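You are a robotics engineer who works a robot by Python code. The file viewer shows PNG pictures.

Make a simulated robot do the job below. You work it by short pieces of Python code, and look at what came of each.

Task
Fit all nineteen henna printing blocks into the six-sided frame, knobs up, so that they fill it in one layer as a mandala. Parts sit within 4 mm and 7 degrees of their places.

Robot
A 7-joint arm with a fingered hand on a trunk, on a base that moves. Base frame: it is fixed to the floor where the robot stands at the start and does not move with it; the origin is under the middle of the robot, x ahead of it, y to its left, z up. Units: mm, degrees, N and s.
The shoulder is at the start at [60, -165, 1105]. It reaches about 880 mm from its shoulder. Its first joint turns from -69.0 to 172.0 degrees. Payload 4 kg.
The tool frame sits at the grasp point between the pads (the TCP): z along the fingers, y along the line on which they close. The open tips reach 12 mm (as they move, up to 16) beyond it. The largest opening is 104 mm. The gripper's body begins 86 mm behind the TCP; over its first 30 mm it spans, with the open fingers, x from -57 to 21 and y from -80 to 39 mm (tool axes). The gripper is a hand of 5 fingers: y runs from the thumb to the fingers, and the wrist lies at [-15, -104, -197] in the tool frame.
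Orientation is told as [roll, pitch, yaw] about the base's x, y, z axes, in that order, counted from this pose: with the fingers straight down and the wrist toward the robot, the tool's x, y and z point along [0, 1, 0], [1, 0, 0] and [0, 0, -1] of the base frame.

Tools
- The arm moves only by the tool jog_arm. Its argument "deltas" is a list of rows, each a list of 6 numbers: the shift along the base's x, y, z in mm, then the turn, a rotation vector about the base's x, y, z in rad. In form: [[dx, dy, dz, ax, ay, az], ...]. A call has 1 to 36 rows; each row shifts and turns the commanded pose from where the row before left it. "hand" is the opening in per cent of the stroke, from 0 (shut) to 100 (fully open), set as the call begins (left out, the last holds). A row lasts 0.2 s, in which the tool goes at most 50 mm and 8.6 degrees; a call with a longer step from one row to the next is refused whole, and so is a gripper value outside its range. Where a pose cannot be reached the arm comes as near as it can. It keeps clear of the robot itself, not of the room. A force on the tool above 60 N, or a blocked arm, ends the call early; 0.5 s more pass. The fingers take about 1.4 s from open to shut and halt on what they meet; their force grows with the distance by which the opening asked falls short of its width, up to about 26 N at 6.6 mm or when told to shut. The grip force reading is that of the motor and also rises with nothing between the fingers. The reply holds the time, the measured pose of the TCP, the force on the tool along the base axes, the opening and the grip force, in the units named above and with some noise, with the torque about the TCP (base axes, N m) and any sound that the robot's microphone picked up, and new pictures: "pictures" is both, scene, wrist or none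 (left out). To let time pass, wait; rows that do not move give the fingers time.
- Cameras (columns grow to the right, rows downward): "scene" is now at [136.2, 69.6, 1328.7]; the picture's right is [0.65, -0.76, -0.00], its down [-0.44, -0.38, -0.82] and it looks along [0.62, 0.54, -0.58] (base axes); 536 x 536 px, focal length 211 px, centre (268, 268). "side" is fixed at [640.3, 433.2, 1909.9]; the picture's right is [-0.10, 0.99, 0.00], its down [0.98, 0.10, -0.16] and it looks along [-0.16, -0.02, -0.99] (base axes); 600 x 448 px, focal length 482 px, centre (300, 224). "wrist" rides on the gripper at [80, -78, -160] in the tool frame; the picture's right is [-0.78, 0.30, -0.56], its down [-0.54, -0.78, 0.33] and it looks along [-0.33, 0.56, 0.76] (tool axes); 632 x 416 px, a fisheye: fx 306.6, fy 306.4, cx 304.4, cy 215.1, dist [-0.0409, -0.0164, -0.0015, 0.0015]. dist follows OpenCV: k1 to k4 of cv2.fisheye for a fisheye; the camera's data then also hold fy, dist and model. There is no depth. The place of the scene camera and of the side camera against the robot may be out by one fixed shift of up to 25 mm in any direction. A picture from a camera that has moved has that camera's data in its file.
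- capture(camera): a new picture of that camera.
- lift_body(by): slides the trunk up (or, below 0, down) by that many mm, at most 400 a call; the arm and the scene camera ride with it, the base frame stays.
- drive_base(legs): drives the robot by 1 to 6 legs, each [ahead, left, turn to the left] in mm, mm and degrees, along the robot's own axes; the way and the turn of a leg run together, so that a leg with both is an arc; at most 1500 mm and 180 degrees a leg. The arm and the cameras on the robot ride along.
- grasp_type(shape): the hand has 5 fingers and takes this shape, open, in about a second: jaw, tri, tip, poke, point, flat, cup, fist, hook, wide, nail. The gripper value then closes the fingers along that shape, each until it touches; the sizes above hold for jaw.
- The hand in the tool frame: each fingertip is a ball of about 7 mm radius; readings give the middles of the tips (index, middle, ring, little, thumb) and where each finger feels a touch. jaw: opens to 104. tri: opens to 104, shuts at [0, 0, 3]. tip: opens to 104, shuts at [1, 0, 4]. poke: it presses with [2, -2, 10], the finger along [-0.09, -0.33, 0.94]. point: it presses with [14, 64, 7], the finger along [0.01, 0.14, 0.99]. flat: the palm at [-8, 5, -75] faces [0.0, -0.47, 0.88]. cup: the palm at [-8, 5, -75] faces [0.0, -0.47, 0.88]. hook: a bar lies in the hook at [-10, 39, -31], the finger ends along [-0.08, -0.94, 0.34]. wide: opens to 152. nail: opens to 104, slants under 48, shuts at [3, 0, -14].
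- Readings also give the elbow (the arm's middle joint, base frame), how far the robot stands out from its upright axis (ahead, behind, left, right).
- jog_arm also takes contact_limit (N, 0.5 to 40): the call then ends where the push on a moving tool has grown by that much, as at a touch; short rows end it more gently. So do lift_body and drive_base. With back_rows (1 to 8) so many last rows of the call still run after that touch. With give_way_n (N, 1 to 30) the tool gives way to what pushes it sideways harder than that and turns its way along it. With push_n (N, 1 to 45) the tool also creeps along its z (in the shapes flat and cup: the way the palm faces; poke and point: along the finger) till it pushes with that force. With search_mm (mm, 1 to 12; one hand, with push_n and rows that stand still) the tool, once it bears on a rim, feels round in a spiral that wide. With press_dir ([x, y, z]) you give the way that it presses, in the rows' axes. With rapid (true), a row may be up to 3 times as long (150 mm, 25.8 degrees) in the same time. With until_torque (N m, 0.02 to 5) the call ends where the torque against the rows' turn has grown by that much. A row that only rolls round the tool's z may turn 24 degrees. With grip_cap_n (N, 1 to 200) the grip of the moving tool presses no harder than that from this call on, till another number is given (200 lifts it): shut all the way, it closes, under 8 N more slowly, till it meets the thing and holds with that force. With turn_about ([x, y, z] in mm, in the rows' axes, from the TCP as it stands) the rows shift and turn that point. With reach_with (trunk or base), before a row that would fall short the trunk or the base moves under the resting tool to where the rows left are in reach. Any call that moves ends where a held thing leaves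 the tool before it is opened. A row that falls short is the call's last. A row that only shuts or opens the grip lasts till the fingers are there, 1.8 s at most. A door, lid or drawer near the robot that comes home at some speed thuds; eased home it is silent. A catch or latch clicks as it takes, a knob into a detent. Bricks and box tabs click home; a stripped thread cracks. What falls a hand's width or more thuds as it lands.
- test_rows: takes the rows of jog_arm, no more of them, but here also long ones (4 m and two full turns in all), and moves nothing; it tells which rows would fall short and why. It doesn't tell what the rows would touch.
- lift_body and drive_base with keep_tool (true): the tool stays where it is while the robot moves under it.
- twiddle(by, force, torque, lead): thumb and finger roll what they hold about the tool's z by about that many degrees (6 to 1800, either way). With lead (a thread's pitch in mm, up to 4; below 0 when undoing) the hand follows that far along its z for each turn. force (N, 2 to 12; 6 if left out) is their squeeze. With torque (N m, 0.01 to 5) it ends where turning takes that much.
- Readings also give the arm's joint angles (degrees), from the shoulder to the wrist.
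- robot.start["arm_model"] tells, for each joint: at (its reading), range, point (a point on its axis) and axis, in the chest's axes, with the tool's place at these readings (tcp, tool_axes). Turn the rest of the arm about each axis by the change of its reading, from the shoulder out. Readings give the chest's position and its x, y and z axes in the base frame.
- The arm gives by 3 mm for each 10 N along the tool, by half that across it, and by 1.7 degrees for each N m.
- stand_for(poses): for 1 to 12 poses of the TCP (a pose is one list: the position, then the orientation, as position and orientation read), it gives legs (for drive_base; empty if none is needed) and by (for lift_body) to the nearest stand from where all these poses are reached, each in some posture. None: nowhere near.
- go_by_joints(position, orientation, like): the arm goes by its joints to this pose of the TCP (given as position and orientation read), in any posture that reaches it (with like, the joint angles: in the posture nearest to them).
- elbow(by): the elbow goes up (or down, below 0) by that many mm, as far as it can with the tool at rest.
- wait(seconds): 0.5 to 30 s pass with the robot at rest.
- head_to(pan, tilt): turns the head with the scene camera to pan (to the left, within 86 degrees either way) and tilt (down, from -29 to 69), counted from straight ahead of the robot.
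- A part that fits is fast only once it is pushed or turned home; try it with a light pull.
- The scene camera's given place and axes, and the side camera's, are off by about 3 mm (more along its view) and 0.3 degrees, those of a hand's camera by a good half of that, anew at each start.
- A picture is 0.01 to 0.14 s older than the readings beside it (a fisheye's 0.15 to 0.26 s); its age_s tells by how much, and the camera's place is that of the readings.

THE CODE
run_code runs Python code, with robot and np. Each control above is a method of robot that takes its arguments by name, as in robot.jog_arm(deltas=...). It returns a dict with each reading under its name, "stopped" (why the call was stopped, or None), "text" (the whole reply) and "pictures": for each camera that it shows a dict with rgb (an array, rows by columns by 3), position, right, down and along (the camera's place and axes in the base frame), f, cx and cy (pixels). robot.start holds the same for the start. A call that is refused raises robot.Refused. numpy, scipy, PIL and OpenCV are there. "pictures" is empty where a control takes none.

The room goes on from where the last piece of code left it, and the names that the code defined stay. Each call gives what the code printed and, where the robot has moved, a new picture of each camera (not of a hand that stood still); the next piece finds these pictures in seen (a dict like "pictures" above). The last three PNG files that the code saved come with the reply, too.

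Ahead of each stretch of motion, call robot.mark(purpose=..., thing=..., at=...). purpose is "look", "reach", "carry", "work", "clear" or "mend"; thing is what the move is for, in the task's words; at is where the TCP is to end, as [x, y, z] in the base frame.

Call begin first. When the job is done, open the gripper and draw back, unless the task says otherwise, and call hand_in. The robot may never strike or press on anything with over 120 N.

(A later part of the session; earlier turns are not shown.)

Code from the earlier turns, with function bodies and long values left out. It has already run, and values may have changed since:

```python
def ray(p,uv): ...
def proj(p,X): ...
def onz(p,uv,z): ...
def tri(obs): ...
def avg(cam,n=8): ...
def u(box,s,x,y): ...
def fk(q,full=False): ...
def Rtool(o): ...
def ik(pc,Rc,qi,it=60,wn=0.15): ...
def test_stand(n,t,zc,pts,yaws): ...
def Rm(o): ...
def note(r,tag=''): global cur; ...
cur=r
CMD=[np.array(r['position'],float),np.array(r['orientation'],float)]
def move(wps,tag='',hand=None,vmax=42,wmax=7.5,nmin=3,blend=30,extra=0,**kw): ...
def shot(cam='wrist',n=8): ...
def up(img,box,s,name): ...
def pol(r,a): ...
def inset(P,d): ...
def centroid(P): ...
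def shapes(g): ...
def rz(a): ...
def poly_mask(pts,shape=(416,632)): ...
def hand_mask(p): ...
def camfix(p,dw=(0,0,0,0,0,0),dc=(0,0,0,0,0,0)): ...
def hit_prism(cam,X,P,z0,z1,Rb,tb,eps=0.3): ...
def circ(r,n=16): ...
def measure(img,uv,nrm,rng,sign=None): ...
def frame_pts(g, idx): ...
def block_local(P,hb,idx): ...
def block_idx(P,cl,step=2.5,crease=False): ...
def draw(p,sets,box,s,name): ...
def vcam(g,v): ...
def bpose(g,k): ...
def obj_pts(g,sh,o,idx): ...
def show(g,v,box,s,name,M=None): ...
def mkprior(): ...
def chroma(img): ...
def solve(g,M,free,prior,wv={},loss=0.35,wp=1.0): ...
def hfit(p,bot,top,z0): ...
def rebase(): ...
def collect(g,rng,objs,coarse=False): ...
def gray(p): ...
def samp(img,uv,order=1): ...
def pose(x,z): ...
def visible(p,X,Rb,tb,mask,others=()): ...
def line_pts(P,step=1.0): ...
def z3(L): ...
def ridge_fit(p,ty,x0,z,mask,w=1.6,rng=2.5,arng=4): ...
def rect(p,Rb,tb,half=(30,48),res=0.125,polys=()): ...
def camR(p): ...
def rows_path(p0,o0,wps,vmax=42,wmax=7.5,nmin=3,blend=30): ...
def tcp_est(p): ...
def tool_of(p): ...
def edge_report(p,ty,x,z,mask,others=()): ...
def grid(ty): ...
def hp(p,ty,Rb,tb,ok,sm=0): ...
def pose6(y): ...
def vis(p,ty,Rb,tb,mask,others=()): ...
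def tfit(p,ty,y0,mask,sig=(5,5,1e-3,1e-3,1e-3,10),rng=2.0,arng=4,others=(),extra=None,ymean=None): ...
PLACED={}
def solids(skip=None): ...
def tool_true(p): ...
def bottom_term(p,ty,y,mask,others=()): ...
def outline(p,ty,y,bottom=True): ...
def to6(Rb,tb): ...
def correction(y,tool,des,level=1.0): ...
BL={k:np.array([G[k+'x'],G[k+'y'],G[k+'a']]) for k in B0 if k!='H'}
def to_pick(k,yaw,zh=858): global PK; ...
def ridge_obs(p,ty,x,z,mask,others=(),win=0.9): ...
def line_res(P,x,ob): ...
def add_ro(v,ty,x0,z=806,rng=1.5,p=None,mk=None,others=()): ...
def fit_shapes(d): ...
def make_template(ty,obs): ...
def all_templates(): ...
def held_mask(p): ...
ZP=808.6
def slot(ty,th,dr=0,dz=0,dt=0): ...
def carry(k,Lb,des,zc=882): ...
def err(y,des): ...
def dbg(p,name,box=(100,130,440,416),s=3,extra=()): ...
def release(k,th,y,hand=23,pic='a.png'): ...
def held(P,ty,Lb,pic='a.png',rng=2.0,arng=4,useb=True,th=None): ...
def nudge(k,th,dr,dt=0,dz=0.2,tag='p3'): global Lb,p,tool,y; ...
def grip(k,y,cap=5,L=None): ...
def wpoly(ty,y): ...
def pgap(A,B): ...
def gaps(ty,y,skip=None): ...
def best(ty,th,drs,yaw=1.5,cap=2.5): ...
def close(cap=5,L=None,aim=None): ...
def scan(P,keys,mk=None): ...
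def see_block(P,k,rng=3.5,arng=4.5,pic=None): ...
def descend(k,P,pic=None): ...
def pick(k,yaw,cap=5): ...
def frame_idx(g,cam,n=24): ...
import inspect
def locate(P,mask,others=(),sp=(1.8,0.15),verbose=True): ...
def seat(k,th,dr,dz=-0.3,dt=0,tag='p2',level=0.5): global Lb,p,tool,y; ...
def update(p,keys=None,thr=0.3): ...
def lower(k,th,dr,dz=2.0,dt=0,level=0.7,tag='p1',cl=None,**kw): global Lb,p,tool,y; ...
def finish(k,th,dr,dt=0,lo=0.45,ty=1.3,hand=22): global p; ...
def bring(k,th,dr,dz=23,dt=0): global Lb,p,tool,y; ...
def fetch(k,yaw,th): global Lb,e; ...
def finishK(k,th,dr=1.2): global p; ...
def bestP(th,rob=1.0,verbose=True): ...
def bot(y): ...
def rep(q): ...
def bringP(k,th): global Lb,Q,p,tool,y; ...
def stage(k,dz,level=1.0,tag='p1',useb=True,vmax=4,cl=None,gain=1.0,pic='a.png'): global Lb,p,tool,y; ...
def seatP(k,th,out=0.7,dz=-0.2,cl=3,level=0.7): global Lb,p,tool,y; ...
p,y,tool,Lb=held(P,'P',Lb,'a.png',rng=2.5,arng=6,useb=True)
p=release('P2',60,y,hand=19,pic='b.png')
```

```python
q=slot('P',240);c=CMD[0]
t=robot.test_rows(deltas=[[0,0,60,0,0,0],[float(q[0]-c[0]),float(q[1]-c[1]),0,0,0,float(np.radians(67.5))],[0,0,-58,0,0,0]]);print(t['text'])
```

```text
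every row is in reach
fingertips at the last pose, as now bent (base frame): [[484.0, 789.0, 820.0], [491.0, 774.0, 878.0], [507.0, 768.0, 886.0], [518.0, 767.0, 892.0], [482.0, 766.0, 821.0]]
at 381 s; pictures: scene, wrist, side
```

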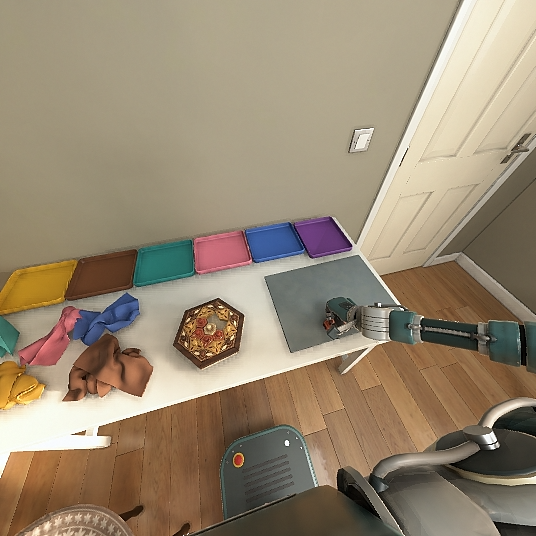

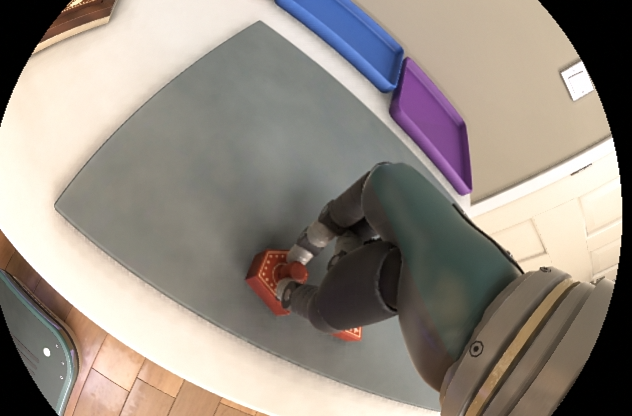

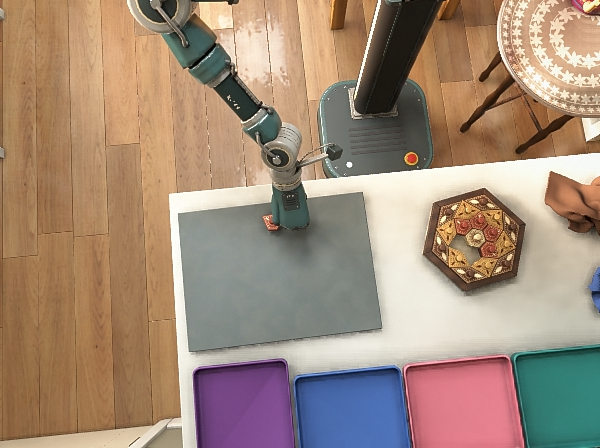

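```python
d,g=bringP('P5',240)
print({k:(np.round(v[0]-PLACED[k][[0,1,5]],2),round(v[1],2)) for k,v in p['now'].items()})
```

```text
best 240 [ 0.66  0.16 -0.08] {'H': 1.33, 'R3': 1.63, 'K5': 1.5, 'K4': 1.51, 'P3': 2.44}
  place yaw 82.0
carryP5 t 384.1 p [483.8, 777.3, 854.2] o [-0.1, -0.3, 82.1] F [-0.8, 0.7, -0.2] gap 6.0 gf 4.8 stop None
  cam [ 1.13 -0.36 -0.4  -0.03  0.01 -0.03] n 52 mad 0.13 blocks 15 H[-0.  -0.2 -0.4]
  held [483.03 776.12 837.96  -1.17   0.9  -67.  ] ncc 0.93 n 2553 +bottom [483.19 776.29 837.84  -0.43  -0.06 -66.7 ] 31 in tool [ 0.16 -0.78 15.92]
  turned in hand [ 0.11 -0.44 -0.81]
  best 240 [ 0.7   0.16 -0.11] {'H': 1.32, 'R3': 1.59, 'K5': 1.49, 'K4': 1.5, 'P3': 2.45}
  off [-0.18 -0.75 29.24 -0.43 -0.06  0.93] bottom gaps {'H': 1.96, 'R3': 0.84, 'K5': 1.08, 'K4': 0.42, 'P3': 2.26} top min 0.53
{'H': (array([-0.01, -0.16, -0.28]), 1), 'R4': (array([-0.03,  0.12,  0.04]), 1), 'R6': (array([0.  , 0.04, 0.14]), 1), 'R3': (array([-0.06, -0.02, -0.08]), 1), 'R5': (array([0.01, 0.03, 0.07]), 1), 'R1': (array([-0.04,  0.06,  0.09]), 1), 'K6': (array([-0.  ,  0.04, -0.08]), 1), 'K2': (array([0.02, 0.01, 0.08]), 1), 'K4': (array([ 0.01, -0.02, -0.04]), 1), 'K3': (array([-0.06,  0.07,  0.13]), 1), 'K1': (array([ 0.04, -0.02, -0.01]), 0.46), 'P1': (array([ 0.03, -0.04,  0.02]), 1), 'P6': (array([-0.  , -0.03, -0.11]), 1), 'P3': (array([ 0.03,  0.01, -0.04]), 1), 'P2': (array([-0.04,  0.08, -0.03]), 1)}
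at 384 s; pictures: scene, wrist, side, b.png
```

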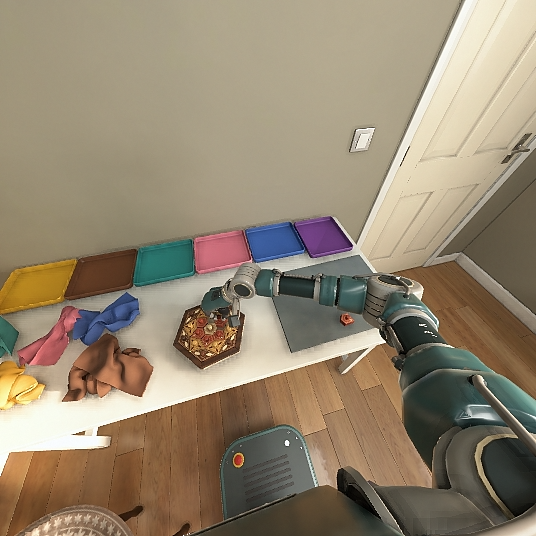

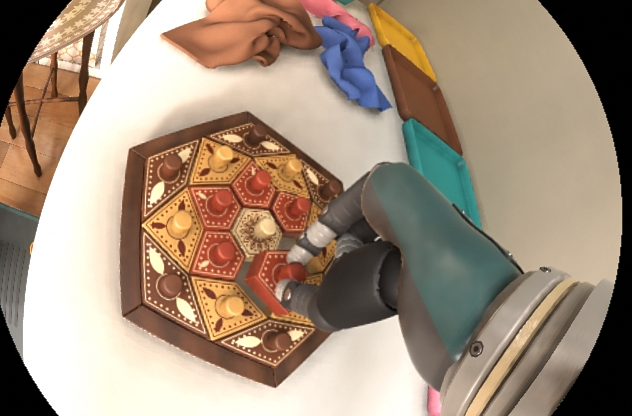

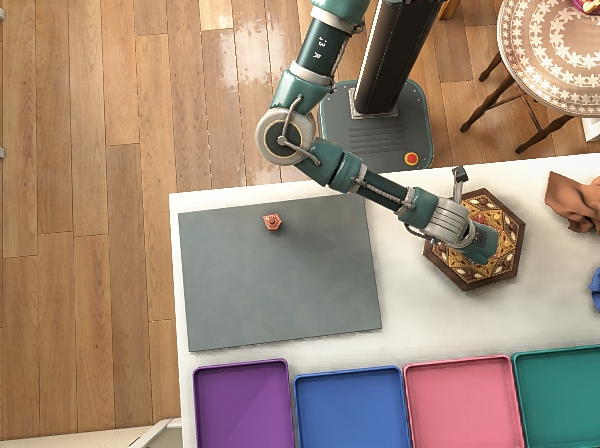

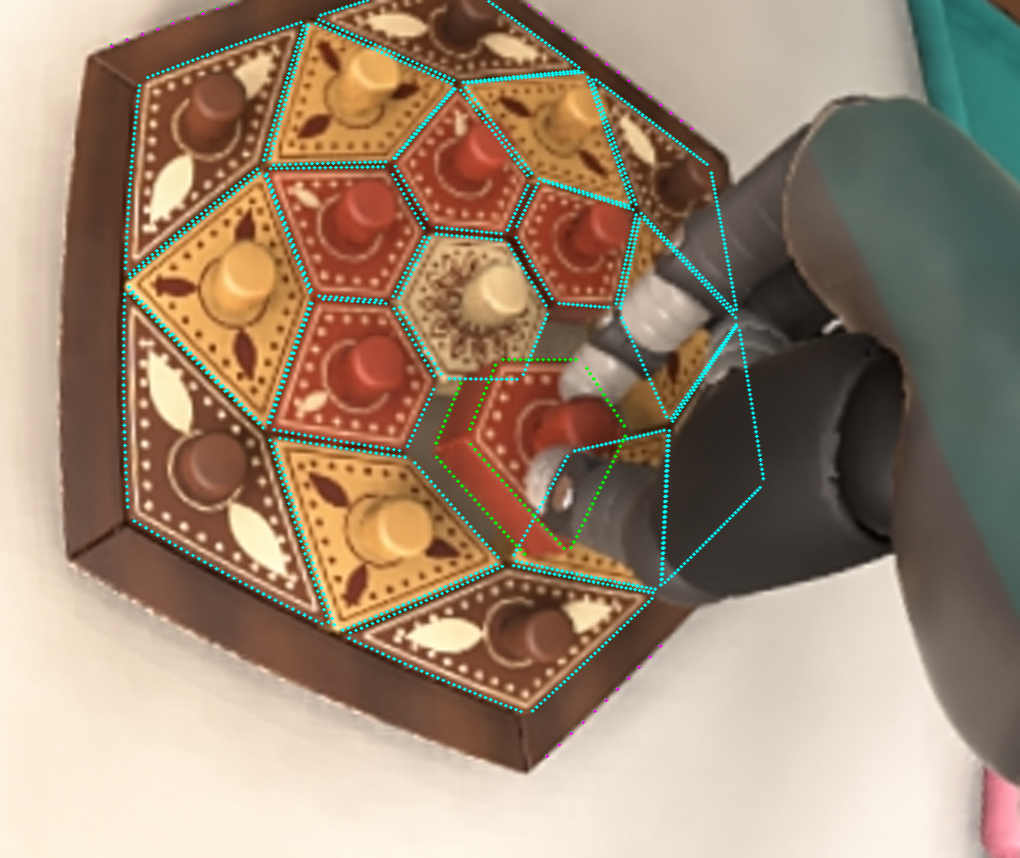

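```python
d,g=stage('P5',20.4,pic='b.png',gain=0.85)
if g>0.6:
    d,g=stage('P5',13,level=0.5,useb=False,vmax=2.2,cl=2,gain=0.7,tag='p2')
```

```text
shift [ 0.18  0.52 -8.84] turn [ 0.43  0.06 -0.79]
inP5 t 385.6 p [484.4, 777.2, 844.7] o [-0.2, -0.4, 81.1] F [-0.1, 0.6, -0.6] gap 7.2 gf 5.1 stop None
  cam [-1.08 -0.32 -0.41  0.03 -0.02  0.03] n 52 mad 0.08 blocks 14 R1[-0.  -0.2 -0.7]
  held [482.88 776.35 829.63  -1.14   1.4  -69.77] ncc 0.92 n 2529 +bottom [483.04 776.5  829.54  -0.73   0.36 -69.62] 31 in tool [ 0.41 -0.81 16.06]
  turned in hand [0.47 0.2  1.91] F [0.07, 0.21, 0.12]
  off [-0.32 -0.55 20.94 -0.73  0.36 -2.  ] bottom gaps {'H': 1.49, 'R3': 1.49, 'K5': 1.27, 'K4': -0.1, 'P3': 1.98} top min 0.15
at 386 s; pictures: scene, wrist, side, b.png
```

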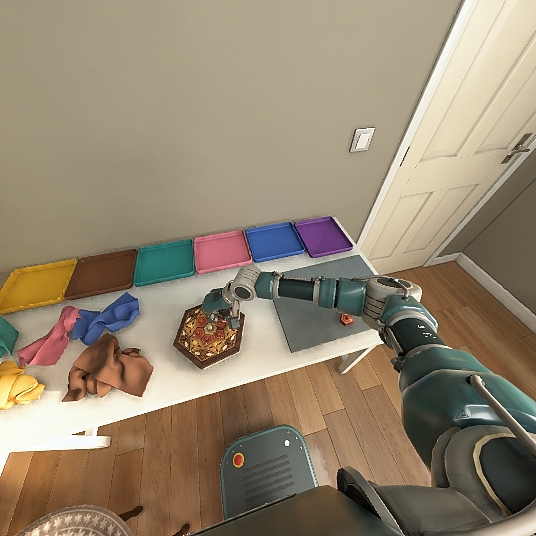

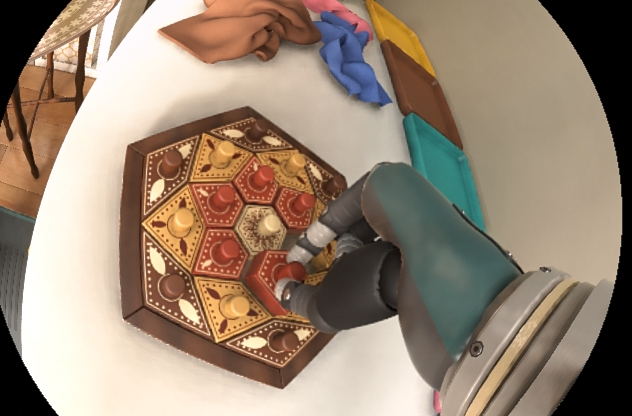

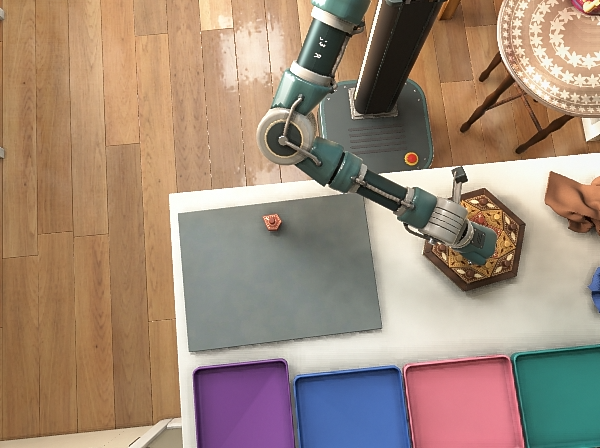

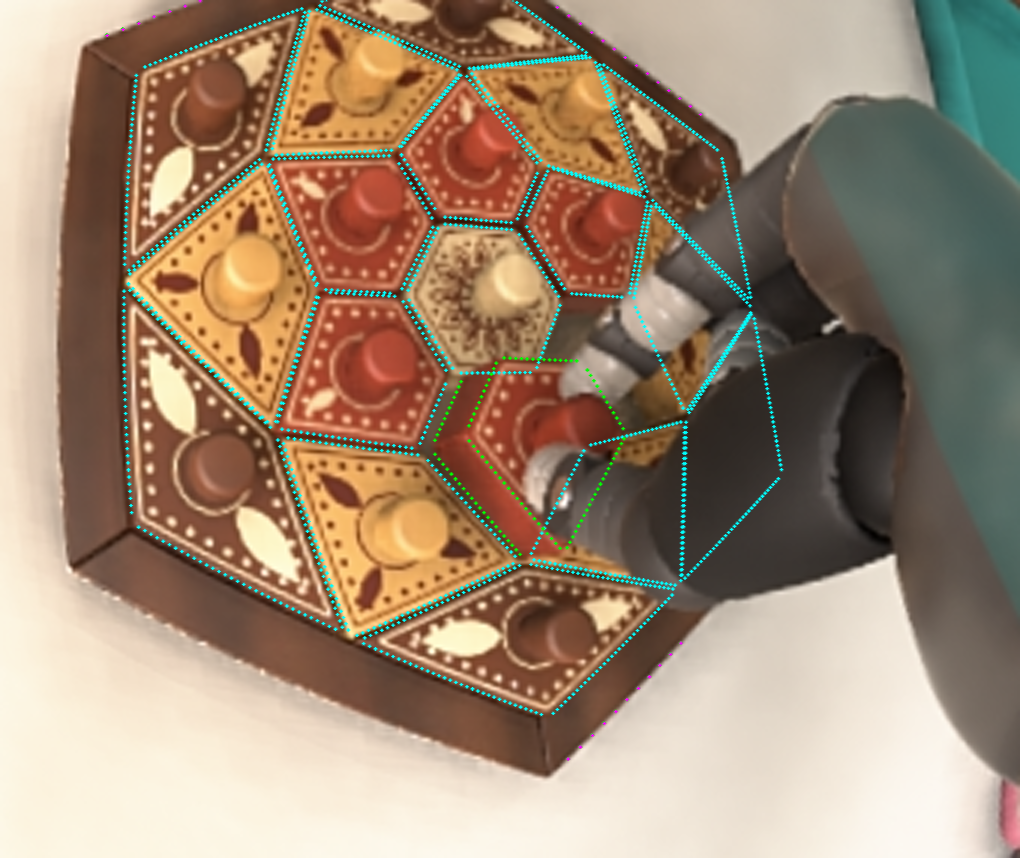

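```python
d,g=stage('P5',19.8,pic='b.png',gain=0.9,level=0.8)
if g>0.6:
    d,g=stage('P5',13,level=0.5,useb=False,vmax=2.2,cl=2,gain=0.7,tag='p2')
```

```text
shift [ 0.2   0.34 -1.13] turn [ 0.59 -0.28  1.8 ]
inP5 t 386.7 p [484.2, 776.9, 843.3] o [-0.3, -1.0, 83.1] F [-0.5, -0.7, -1.0] gap 7.2 gf 5.5 stop None
  cam [-0.38 -0.63 -0.67  0.06  0.04  0.  ] n 52 mad 0.12 blocks 14 
  held [483.87 777.11 828.13  -0.59   0.98 -67.86] ncc 0.92 n 2529 +bottom [484.   777.24 828.04  -0.04   0.18 -67.79] 31 in tool [ 0.38 -0.78 16.2 ]
  turned in hand [-0.13  0.26  0.06] F [-0.01, 0.45, -0.08]
  off [ 0.64  0.19 19.44 -0.04  0.18 -0.16] bottom gaps {'H': 1.35, 'R3': 1.61, 'K5': 0.99, 'K4': 1.89, 'P3': 3.03} top min 0.94
  shift [-0.47 -0.14 -6.44] turn [ 0.02 -0.09  0.11]
inP5 t 388.7 p [483.4, 778.3, 837.0] o [-0.3, -1.0, 83.1] F [0.0, -0.2, -0.3] gap 7.2 gf 5.0 stop None
  cam [-0.14 -1.42 -0.62  0.01 -0.06 -0.04] n 52 mad 0.12 blocks 14 
  held [482.73 776.38 821.27  -0.62   1.33 -67.87] ncc 0.92 n 2535 in tool [ 0.48 -0.89 16.22]
  turned in hand [0.72 1.   0.09] F [0.02, 0.03, -0.61]
  off [-0.64 -0.67 12.67 -0.62  1.33 -0.25] bottom gaps {'H': 1.67, 'R3': 1.56, 'K5': 2.25, 'K4': 0.15, 'P3': 1.57} top min 0.52
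at 389 s; pictures: scene, wrist, side, b.png, a.png
```

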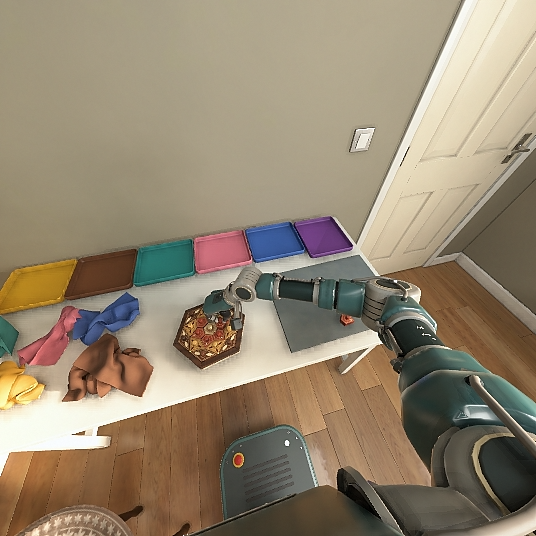

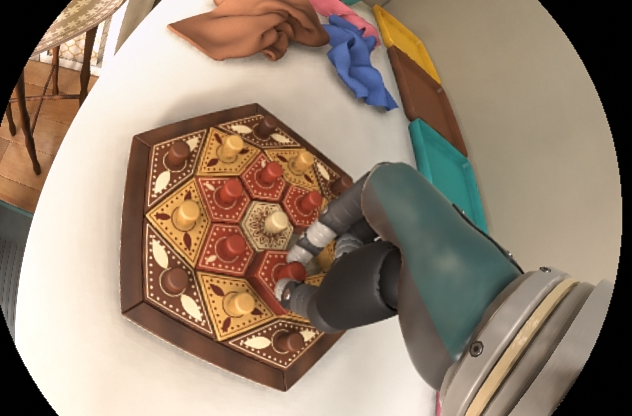

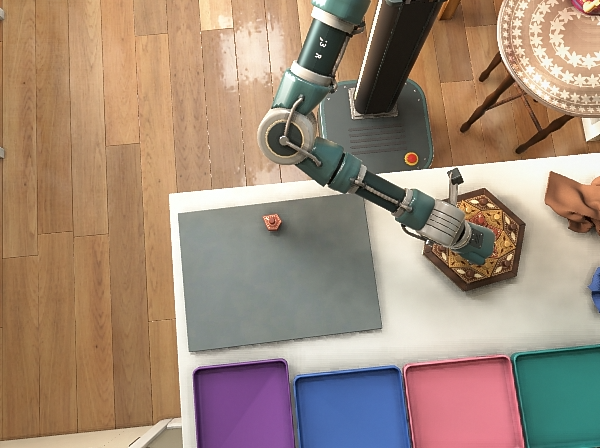

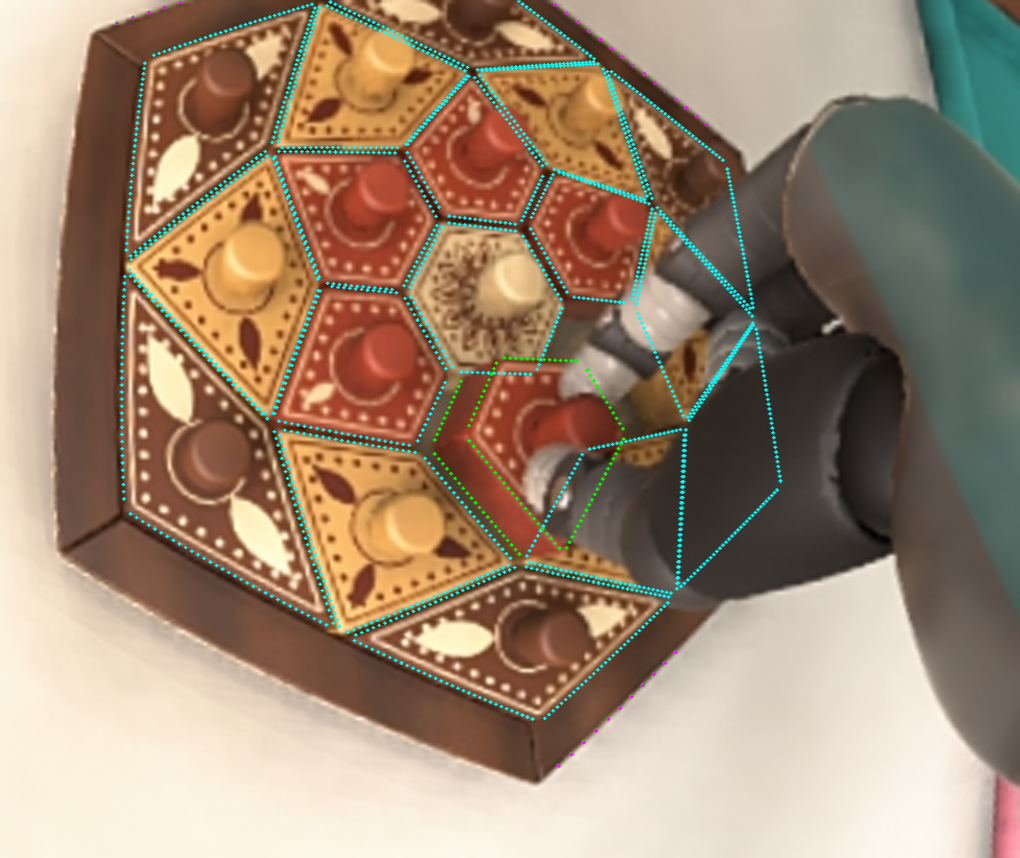

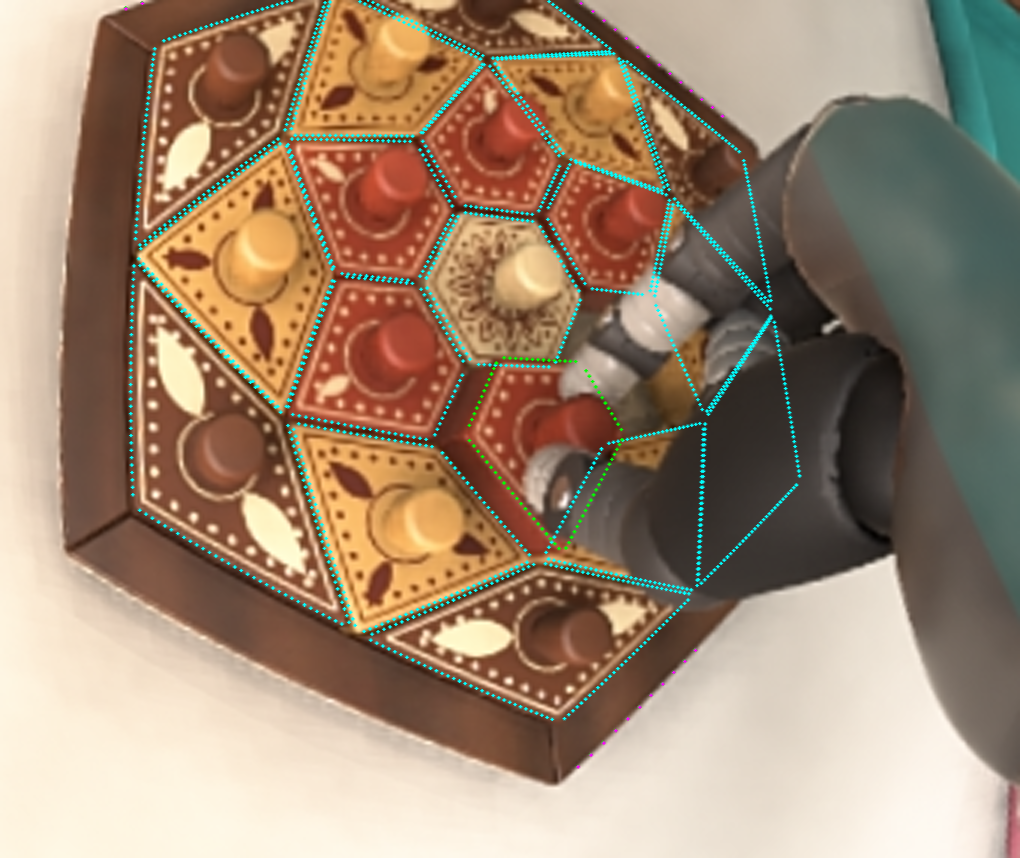

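```python
Q=slot('P',240,1.25,0,-0.3)
e=seatP('P5',240,out=0.0,dz=-0.3,level=0.4)
PLACED['P5']=np.r_[y[:2],ZP,0,0,y[5]];bestP(300);del PLACED['P5']
```

```text
shift [  0.27  -0.08 -12.97] turn [ 0.26 -0.53  0.36]
setP5 t 390.9 p [483.8, 777.4, 825.2] o [-0.7, -1.6, 83.5] F [-0.9, 0.5, 1.3] gap 7.3 gf 5.2 stop None
  mean F [0.13, 0.09, 0.91]
  cam [ 0.18 -0.83 -0.55  0.08  0.06 -0.01] n 47 mad 0.16 blocks 14 H[-0.  -0.2 -0.5] R1[-0.  -0.1 -0.4]
  held [483.33 777.13 808.85  -0.38   1.25 -67.42] ncc 0.92 n 2530 in tool [ 0.48 -0.79 16.24]
  turned in hand [0.34 0.29 0.08] {'H': 1.25, 'R3': 1.68, 'K5': 1.47, 'K4': 1.51, 'P3': 2.37}
  ERR radial 0.61 tang 0.16 z 0.25 tilt -0.4 1.3 yaw 0.10
  best 300 [ 0.36  0.2  -0.84] {'H': 1.45, 'R2': 1.53, 'K5': 1.71, 'K1': 1.49, 'P1': 2.13, 'P5': 1.36}
at 391 s; pictures: scene, wrist, side, a.png
```

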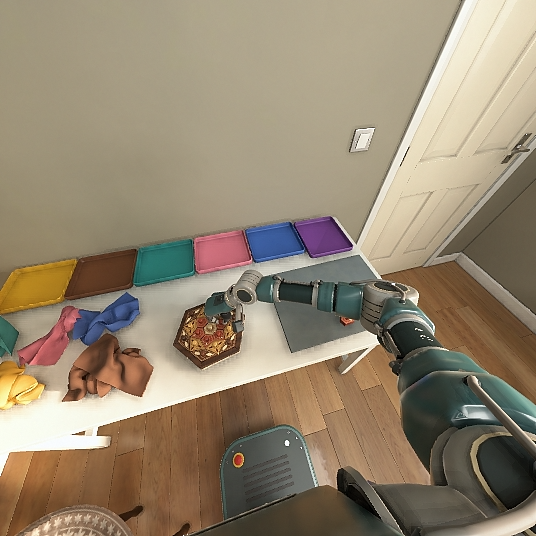

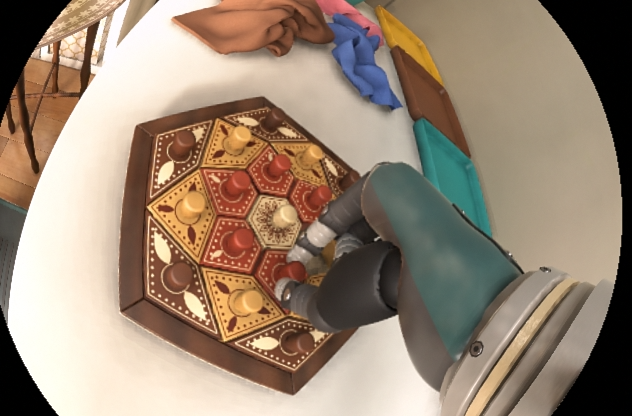

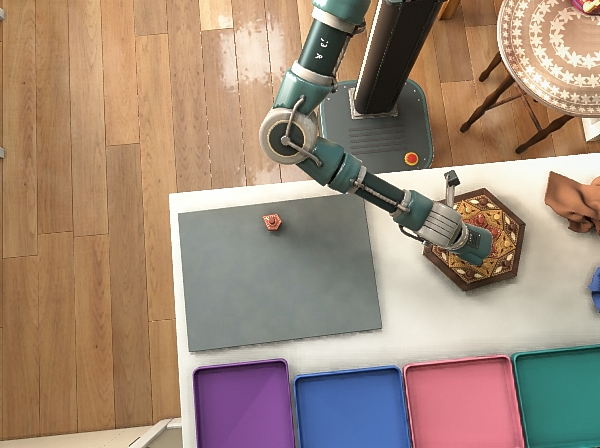

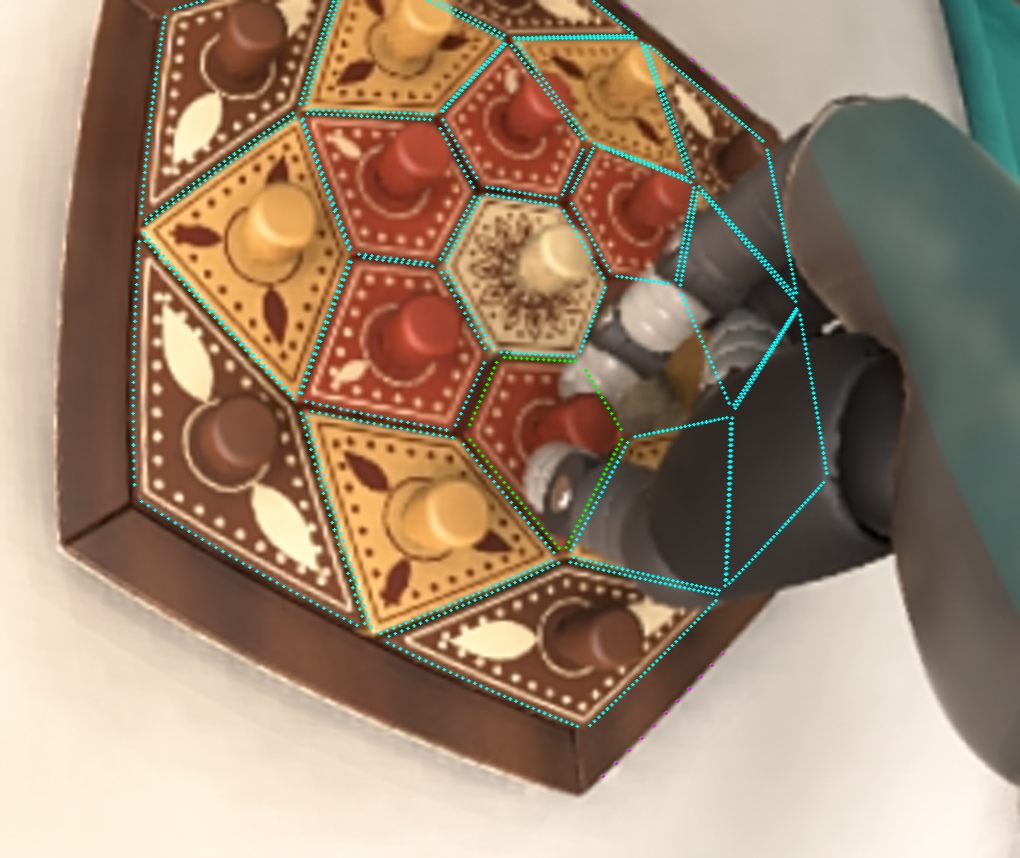

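```python
p=release('P5',240,y,hand=20,pic='b.png');update(p);print({k:np.round(v[0]-PLACED[k][[0,1,5]],2) for k,v in p['now'].items()})
bestP(300);print(BL['P4'],cur.get('touch'))
```

```text
open t 392.6 p [485.1, 778.2, 824.2] o [-0.7, -1.6, 83.5] F [-0.6, -0.3, -0.3] gap 21.4 gf 0.1 stop None
  cam [-0.54 -0.77 -0.13  0.04  0.07 -0.01] n 45 mad 0.14 blocks 14 P1[ 0.  -0.1 -0.4]
  released [483.9  776.94 -67.86] 0.93 2761
  ERR radial 1.00 tang 0.61 z 0.00 tilt 0.0 0.0 yaw -0.35
{'H': array([-0.03, -0.14, -0.22]), 'R4': array([-0.04,  0.12,  0.08]), 'R6': array([0.01, 0.04, 0.11]), 'R3': array([-0.01, -0.01, -0.1 ]), 'R5': array([0.  , 0.02, 0.04]), 'R1': array([0.02, 0.03, 0.13]), 'K6': array([ 0.03,  0.01, -0.06]), 'K2': array([ 0.01, -0.  ,  0.06]), 'K4': array([ 0.01, -0.02, -0.05]), 'K3': array([-0.08,  0.07,  0.18]), 'P1': array([ 0.04, -0.1 , -0.43]), 'P6': array([-0.02, -0.  , -0.07]), 'P3': array([ 0.03,  0.01, -0.05]), 'P2': array([-0.03,  0.05,  0.03])}
  best 300 [ 0.37  0.31 -0.98] {'H': 1.44, 'R2': 1.52, 'K5': 1.74, 'K1': 1.46, 'P1': 2.06, 'P5': 1.3}
[ 479.2  345.1 -111.8] None
at 393 s; pictures: scene, wrist, side, b.png
```

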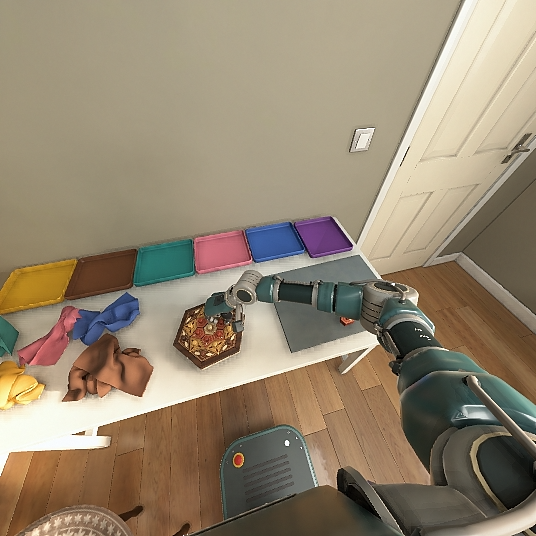

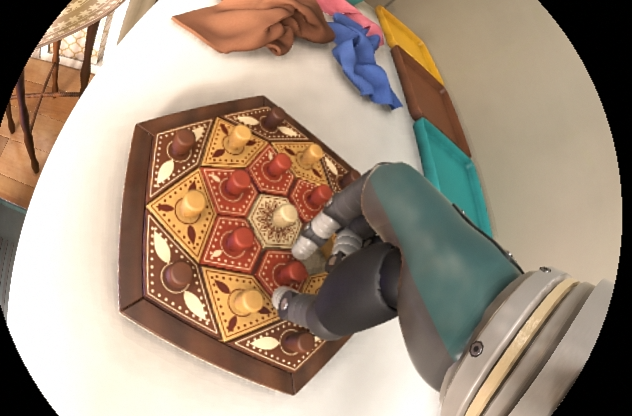

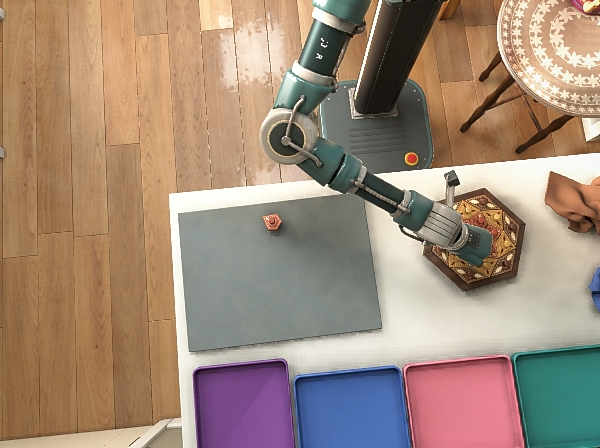

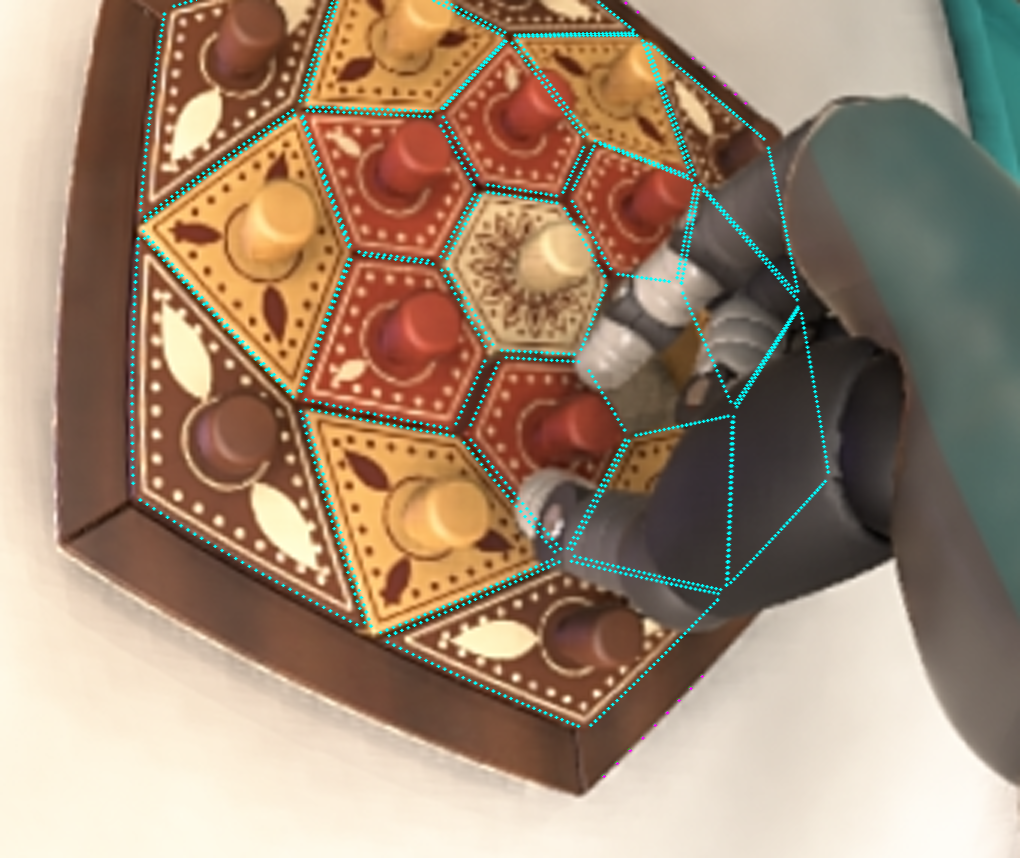

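```python
c=CMD[0]
t=robot.test_rows(deltas=[[0,0,56,0,0,0],[float(BL['P4'][0]-c[0]),float(BL['P4'][1]-c[1]),0,0,0,float(np.radians(-21-CMD[1][2]))],[0,0,-59,0,0,0]]);print(t['text'])
if 'every row is in reach' in t['text']: Lb=pick('P4',-21)
```

```text
every row is in reach
fingertips at the last pose, as now bent (base frame): [[496.0, 338.0, 818.0], [471.0, 339.0, 869.0], [464.0, 324.0, 878.0], [458.0, 315.0, 884.0], [462.0, 351.0, 818.0]]
hoverP4 t 397.2 p [479.0, 343.2, 858.5] o [-0.1, -0.2, -20.7] F [-0.2, 0.0, -0.2] gap 21.3 gf 0.1 stop None
  P4 [ 479.77  345.66  805.78 -112.45] ncc 0.91 4562 in tool [ 1.72 -2.71 52.95]
downP4 t 399.3 p [478.5, 345.7, 821.0] o [0.0, -0.1, -20.7] F [-0.3, 0.4, 0.5] gap 21.3 gf 0.1 stop None
  P4 [ 478.98  344.69  805.91 -112.67] ncc 0.89 3076 in tool [-0.34  0.15 16.44]
close t 401.0 p [478.4, 345.8, 820.9] o [0.0, -0.1, -20.7] F [0.7, 0.3, 0.4] gap 8.9 gf 5.3 stop None
   [1.4, 12.3, 4.4] [0.0, -11.6, 3.3] [[-0.1, 7.0, 3.7], None, None, None, [1.0, -7.0, 3.5]]
  on closing [ 0.35 -0.63 -0.01 -0.19  0.1  -0.51] 0.9 2649 in tool [-0.88  0.85 16.34]
at 401 s; pictures: scene, wrist, side, a.png
```

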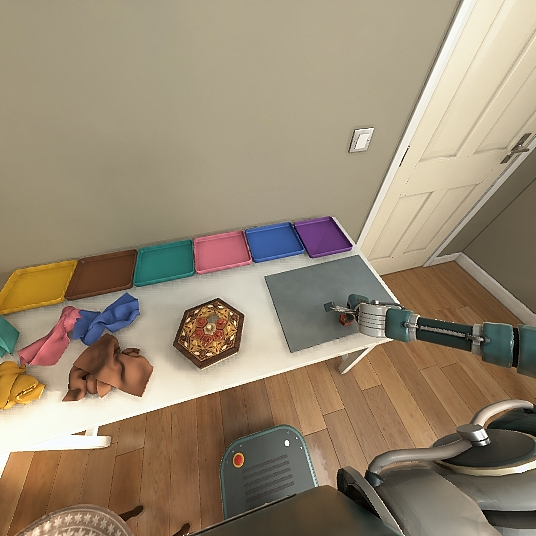

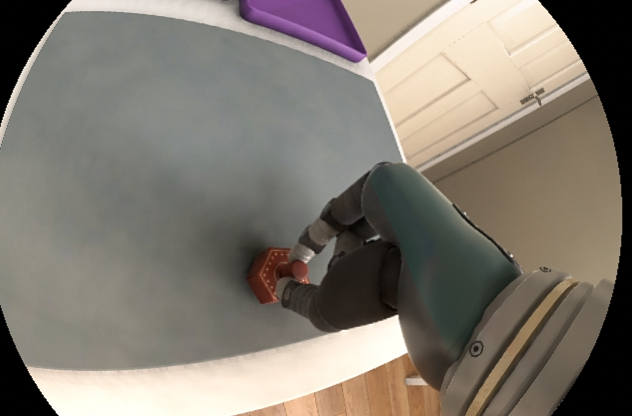

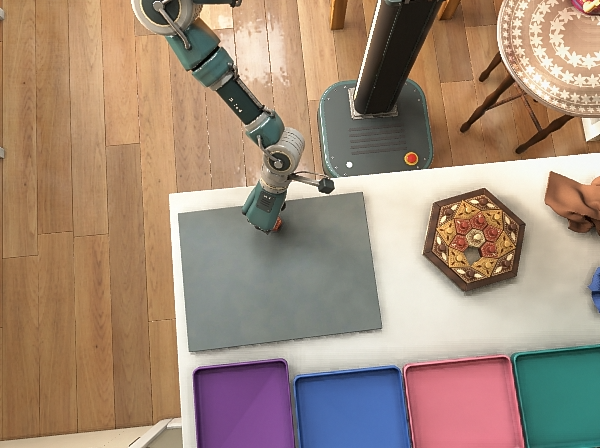

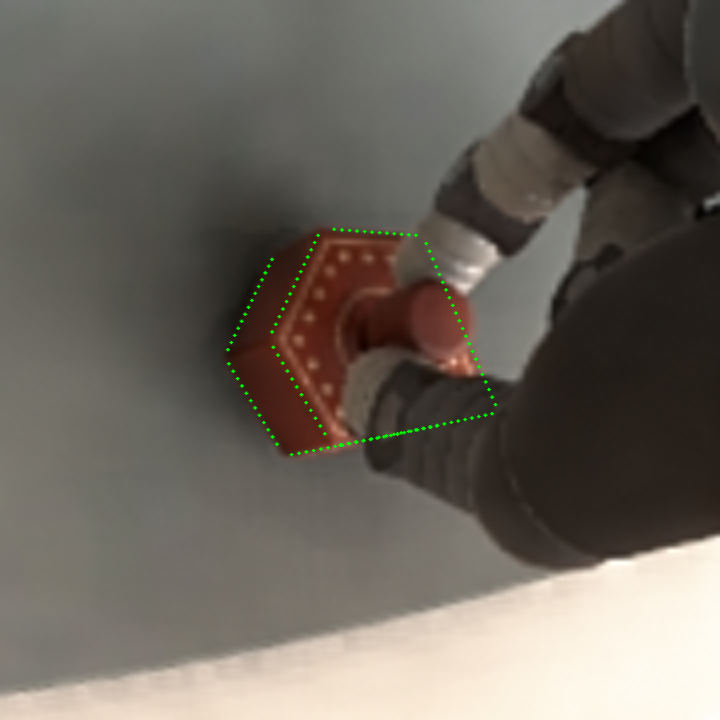

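```python
d,g=bringP('P4',300)
print({k:(np.round(v[0]-PLACED[k][[0,1,5]],2),round(v[1],2)) for k,v in p['now'].items()})
```

```text
best 300 [ 0.37  0.31 -0.98] {'H': 1.44, 'R2': 1.52, 'K5': 1.74, 'K1': 1.46, 'P1': 2.06, 'P5': 1.3}
  place yaw 83.9
carryP4 t 405.6 p [505.8, 806.9, 853.5] o [-0.1, 0.1, 84.1] F [0.8, -0.1, -0.7] gap 8.6 gf 4.9 stop None
  cam [-0.4   0.08 -0.57  0.    0.11 -0.02] n 108 mad 0.09 blocks 18 
  held [506.8  807.85 837.79  -1.06   0.08  -9.23] ncc 0.91 n 2703 +bottom [506.78 807.79 837.85  -1.47  -0.1   -9.41] 23 in tool [-0.79  0.13 16.29]
  turned in hand [1.48 0.01 0.99]
  best 300 [ 0.36  0.31 -0.99] {'H': 1.45, 'R2': 1.52, 'K5': 1.76, 'K1': 1.46, 'P1': 2.04, 'P5': 1.29}
  off [-0.14 -0.8  29.25 -1.47 -0.1  -0.91] bottom gaps {'H': 1.35, 'R2': 1.91, 'K5': 0.4, 'K1': 2.22, 'P1': 3.19, 'P5': 0.08} top min 0.42
{'H': (array([-0.01, -0.03, -0.18]), 1), 'R4': (array([-0.02,  0.06, -0.02]), 1), 'R6': (array([0.02, 0.02, 0.08]), 1), 'R3': (array([-0.01,  0.03, -0.01]), 1), 'R2': (array([-0.01, -0.09,  0.12]), 1), 'R5': (array([-0.01, -0.01,  0.03]), 1), 'R1': (array([-0.03,  0.01, -0.1 ]), 1), 'K6': (array([-0.07,  0.03, -0.08]), 1), 'K2': (array([0.01, 0.  , 0.04]), 1), 'K5': (array([-0.03, -0.04, -0.02]), 1), 'K4': (array([ 0.01, -0.01, -0.04]), 1), 'K3': (array([-0.07,  0.09,  0.02]), 1), 'K1': (array([-0.06, -0.09, -0.16]), 0.48), 'P1': (array([ 0.02, -0.03, -0.07]), 1), 'P6': (array([-0.01, -0.01, -0.01]), 1), 'P3': (array([ 0.02,  0.01, -0.03]), 1), 'P2': (array([-0.02,  0.04,  0.03]), 1), 'P5': (array([-0.02,  0.03,  0.08]), 1)}
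at 406 s; pictures: scene, wrist, side, b.png
```

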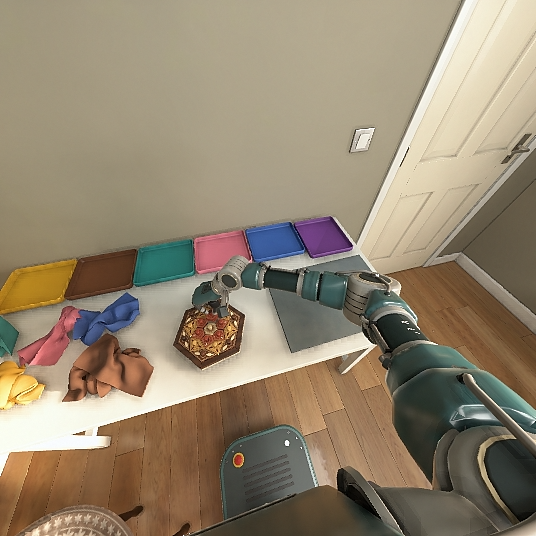

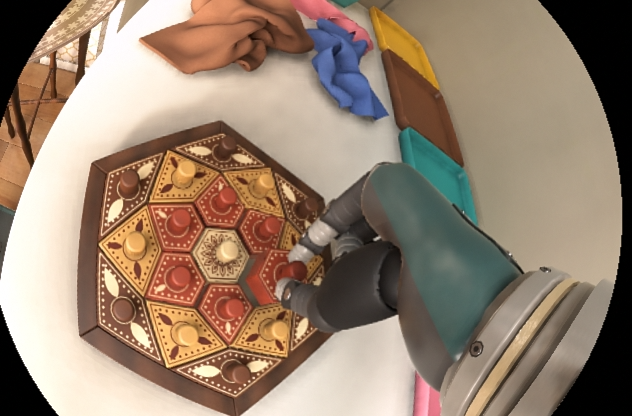

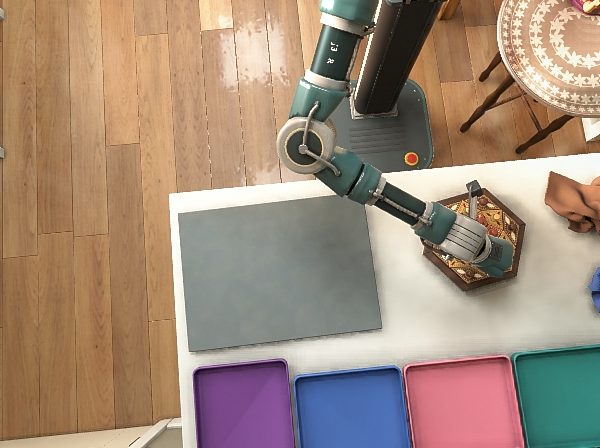

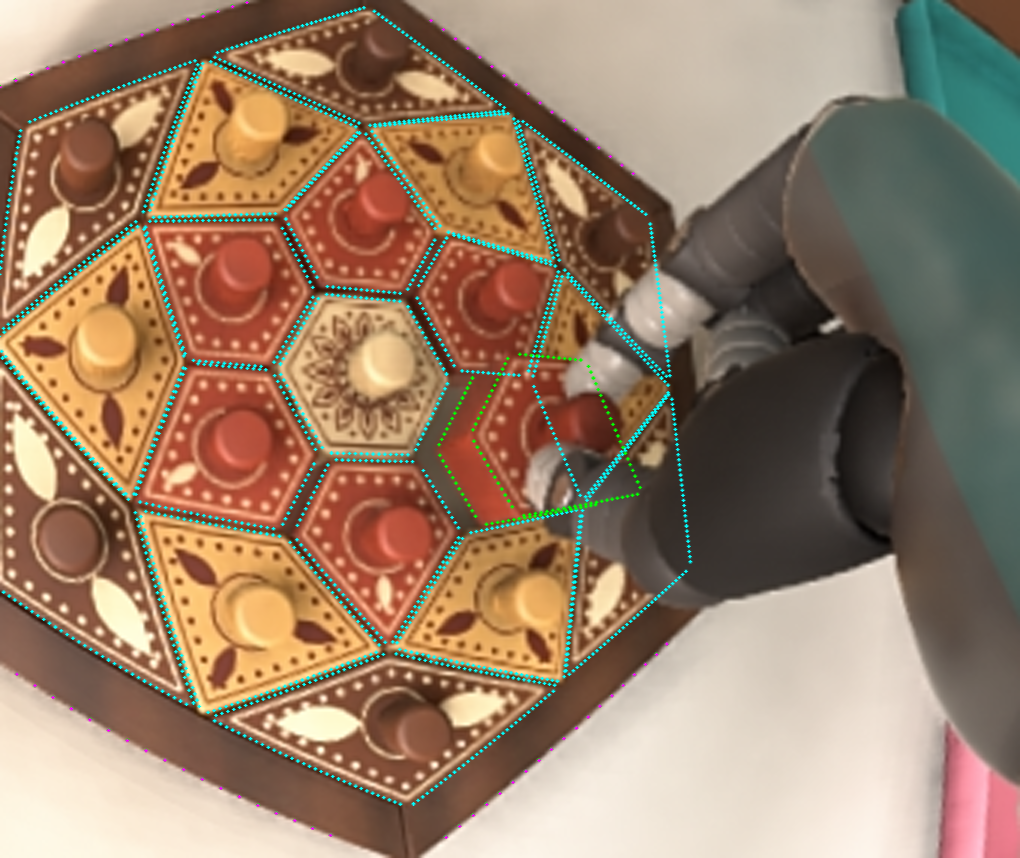

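```python
d,g=stage('P4',20.2,pic='b.png',gain=0.9,level=0.9)
if g>0.6:
    d,g=stage('P4',13,level=0.5,useb=False,vmax=2.2,cl=2,gain=0.7,tag='p2')
```

```text
shift [ 0.16  0.33 -9.06] turn [1.32 0.1  0.81]
inP4 t 407.1 p [506.6, 808.1, 845.2] o [0.1, -1.6, 84.7] F [-0.6, -0.9, -0.1] gap 8.6 gf 4.9 stop None
  cam [-0.24  0.21 -1.5   0.06  0.06 -0.08] n 102 mad 0.10 blocks 18 
  held [506.55 808.56 828.66   0.24   0.3   -8.71] ncc 0.91 n 2702 +bottom [506.61 808.6  828.65   0.19  -0.3   -8.74] 21 in tool [-0.82  0.18 16.29]
  turned in hand [-0.23 -0.33 -0.07] F [0.0, 0.05, -0.35]
  off [-0.31  0.01 20.05  0.19 -0.3  -0.23] bottom gaps {'H': 1.19, 'R2': 1.75, 'K5': 1.84, 'K1': 1.55, 'P1': 1.94, 'P5': 1.18} top min 1.07
  shift [ 0.26  0.02 -7.05] turn [-0.1   0.15  0.16]
inP4 t 409.5 p [506.0, 808.1, 837.2] o [0.3, -1.7, 85.1] F [0.3, 0.1, 0.4] gap 8.6 gf 4.8 stop None
  cam [-0.31  0.07 -0.42  0.03  0.04 -0.03] n 102 mad 0.16 blocks 18 
  held [506.29 808.1  821.64   0.46  -0.05  -9.46] ncc 0.90 n 2562 in tool [-0.62  0.07 16.27]
  turned in hand [-0.23  0.16  1.23] F [0.02, 0.16, -0.18]
  off [-0.62 -0.49 13.04  0.46 -0.05 -0.95] bottom gaps {'H': 0.72, 'R2': 2.27, 'K5': 1.43, 'K1': 1.95, 'P1': 2.14, 'P5': 0.49} top min 0.36
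at 410 s; pictures: scene, wrist, side, b.png, a.png
```

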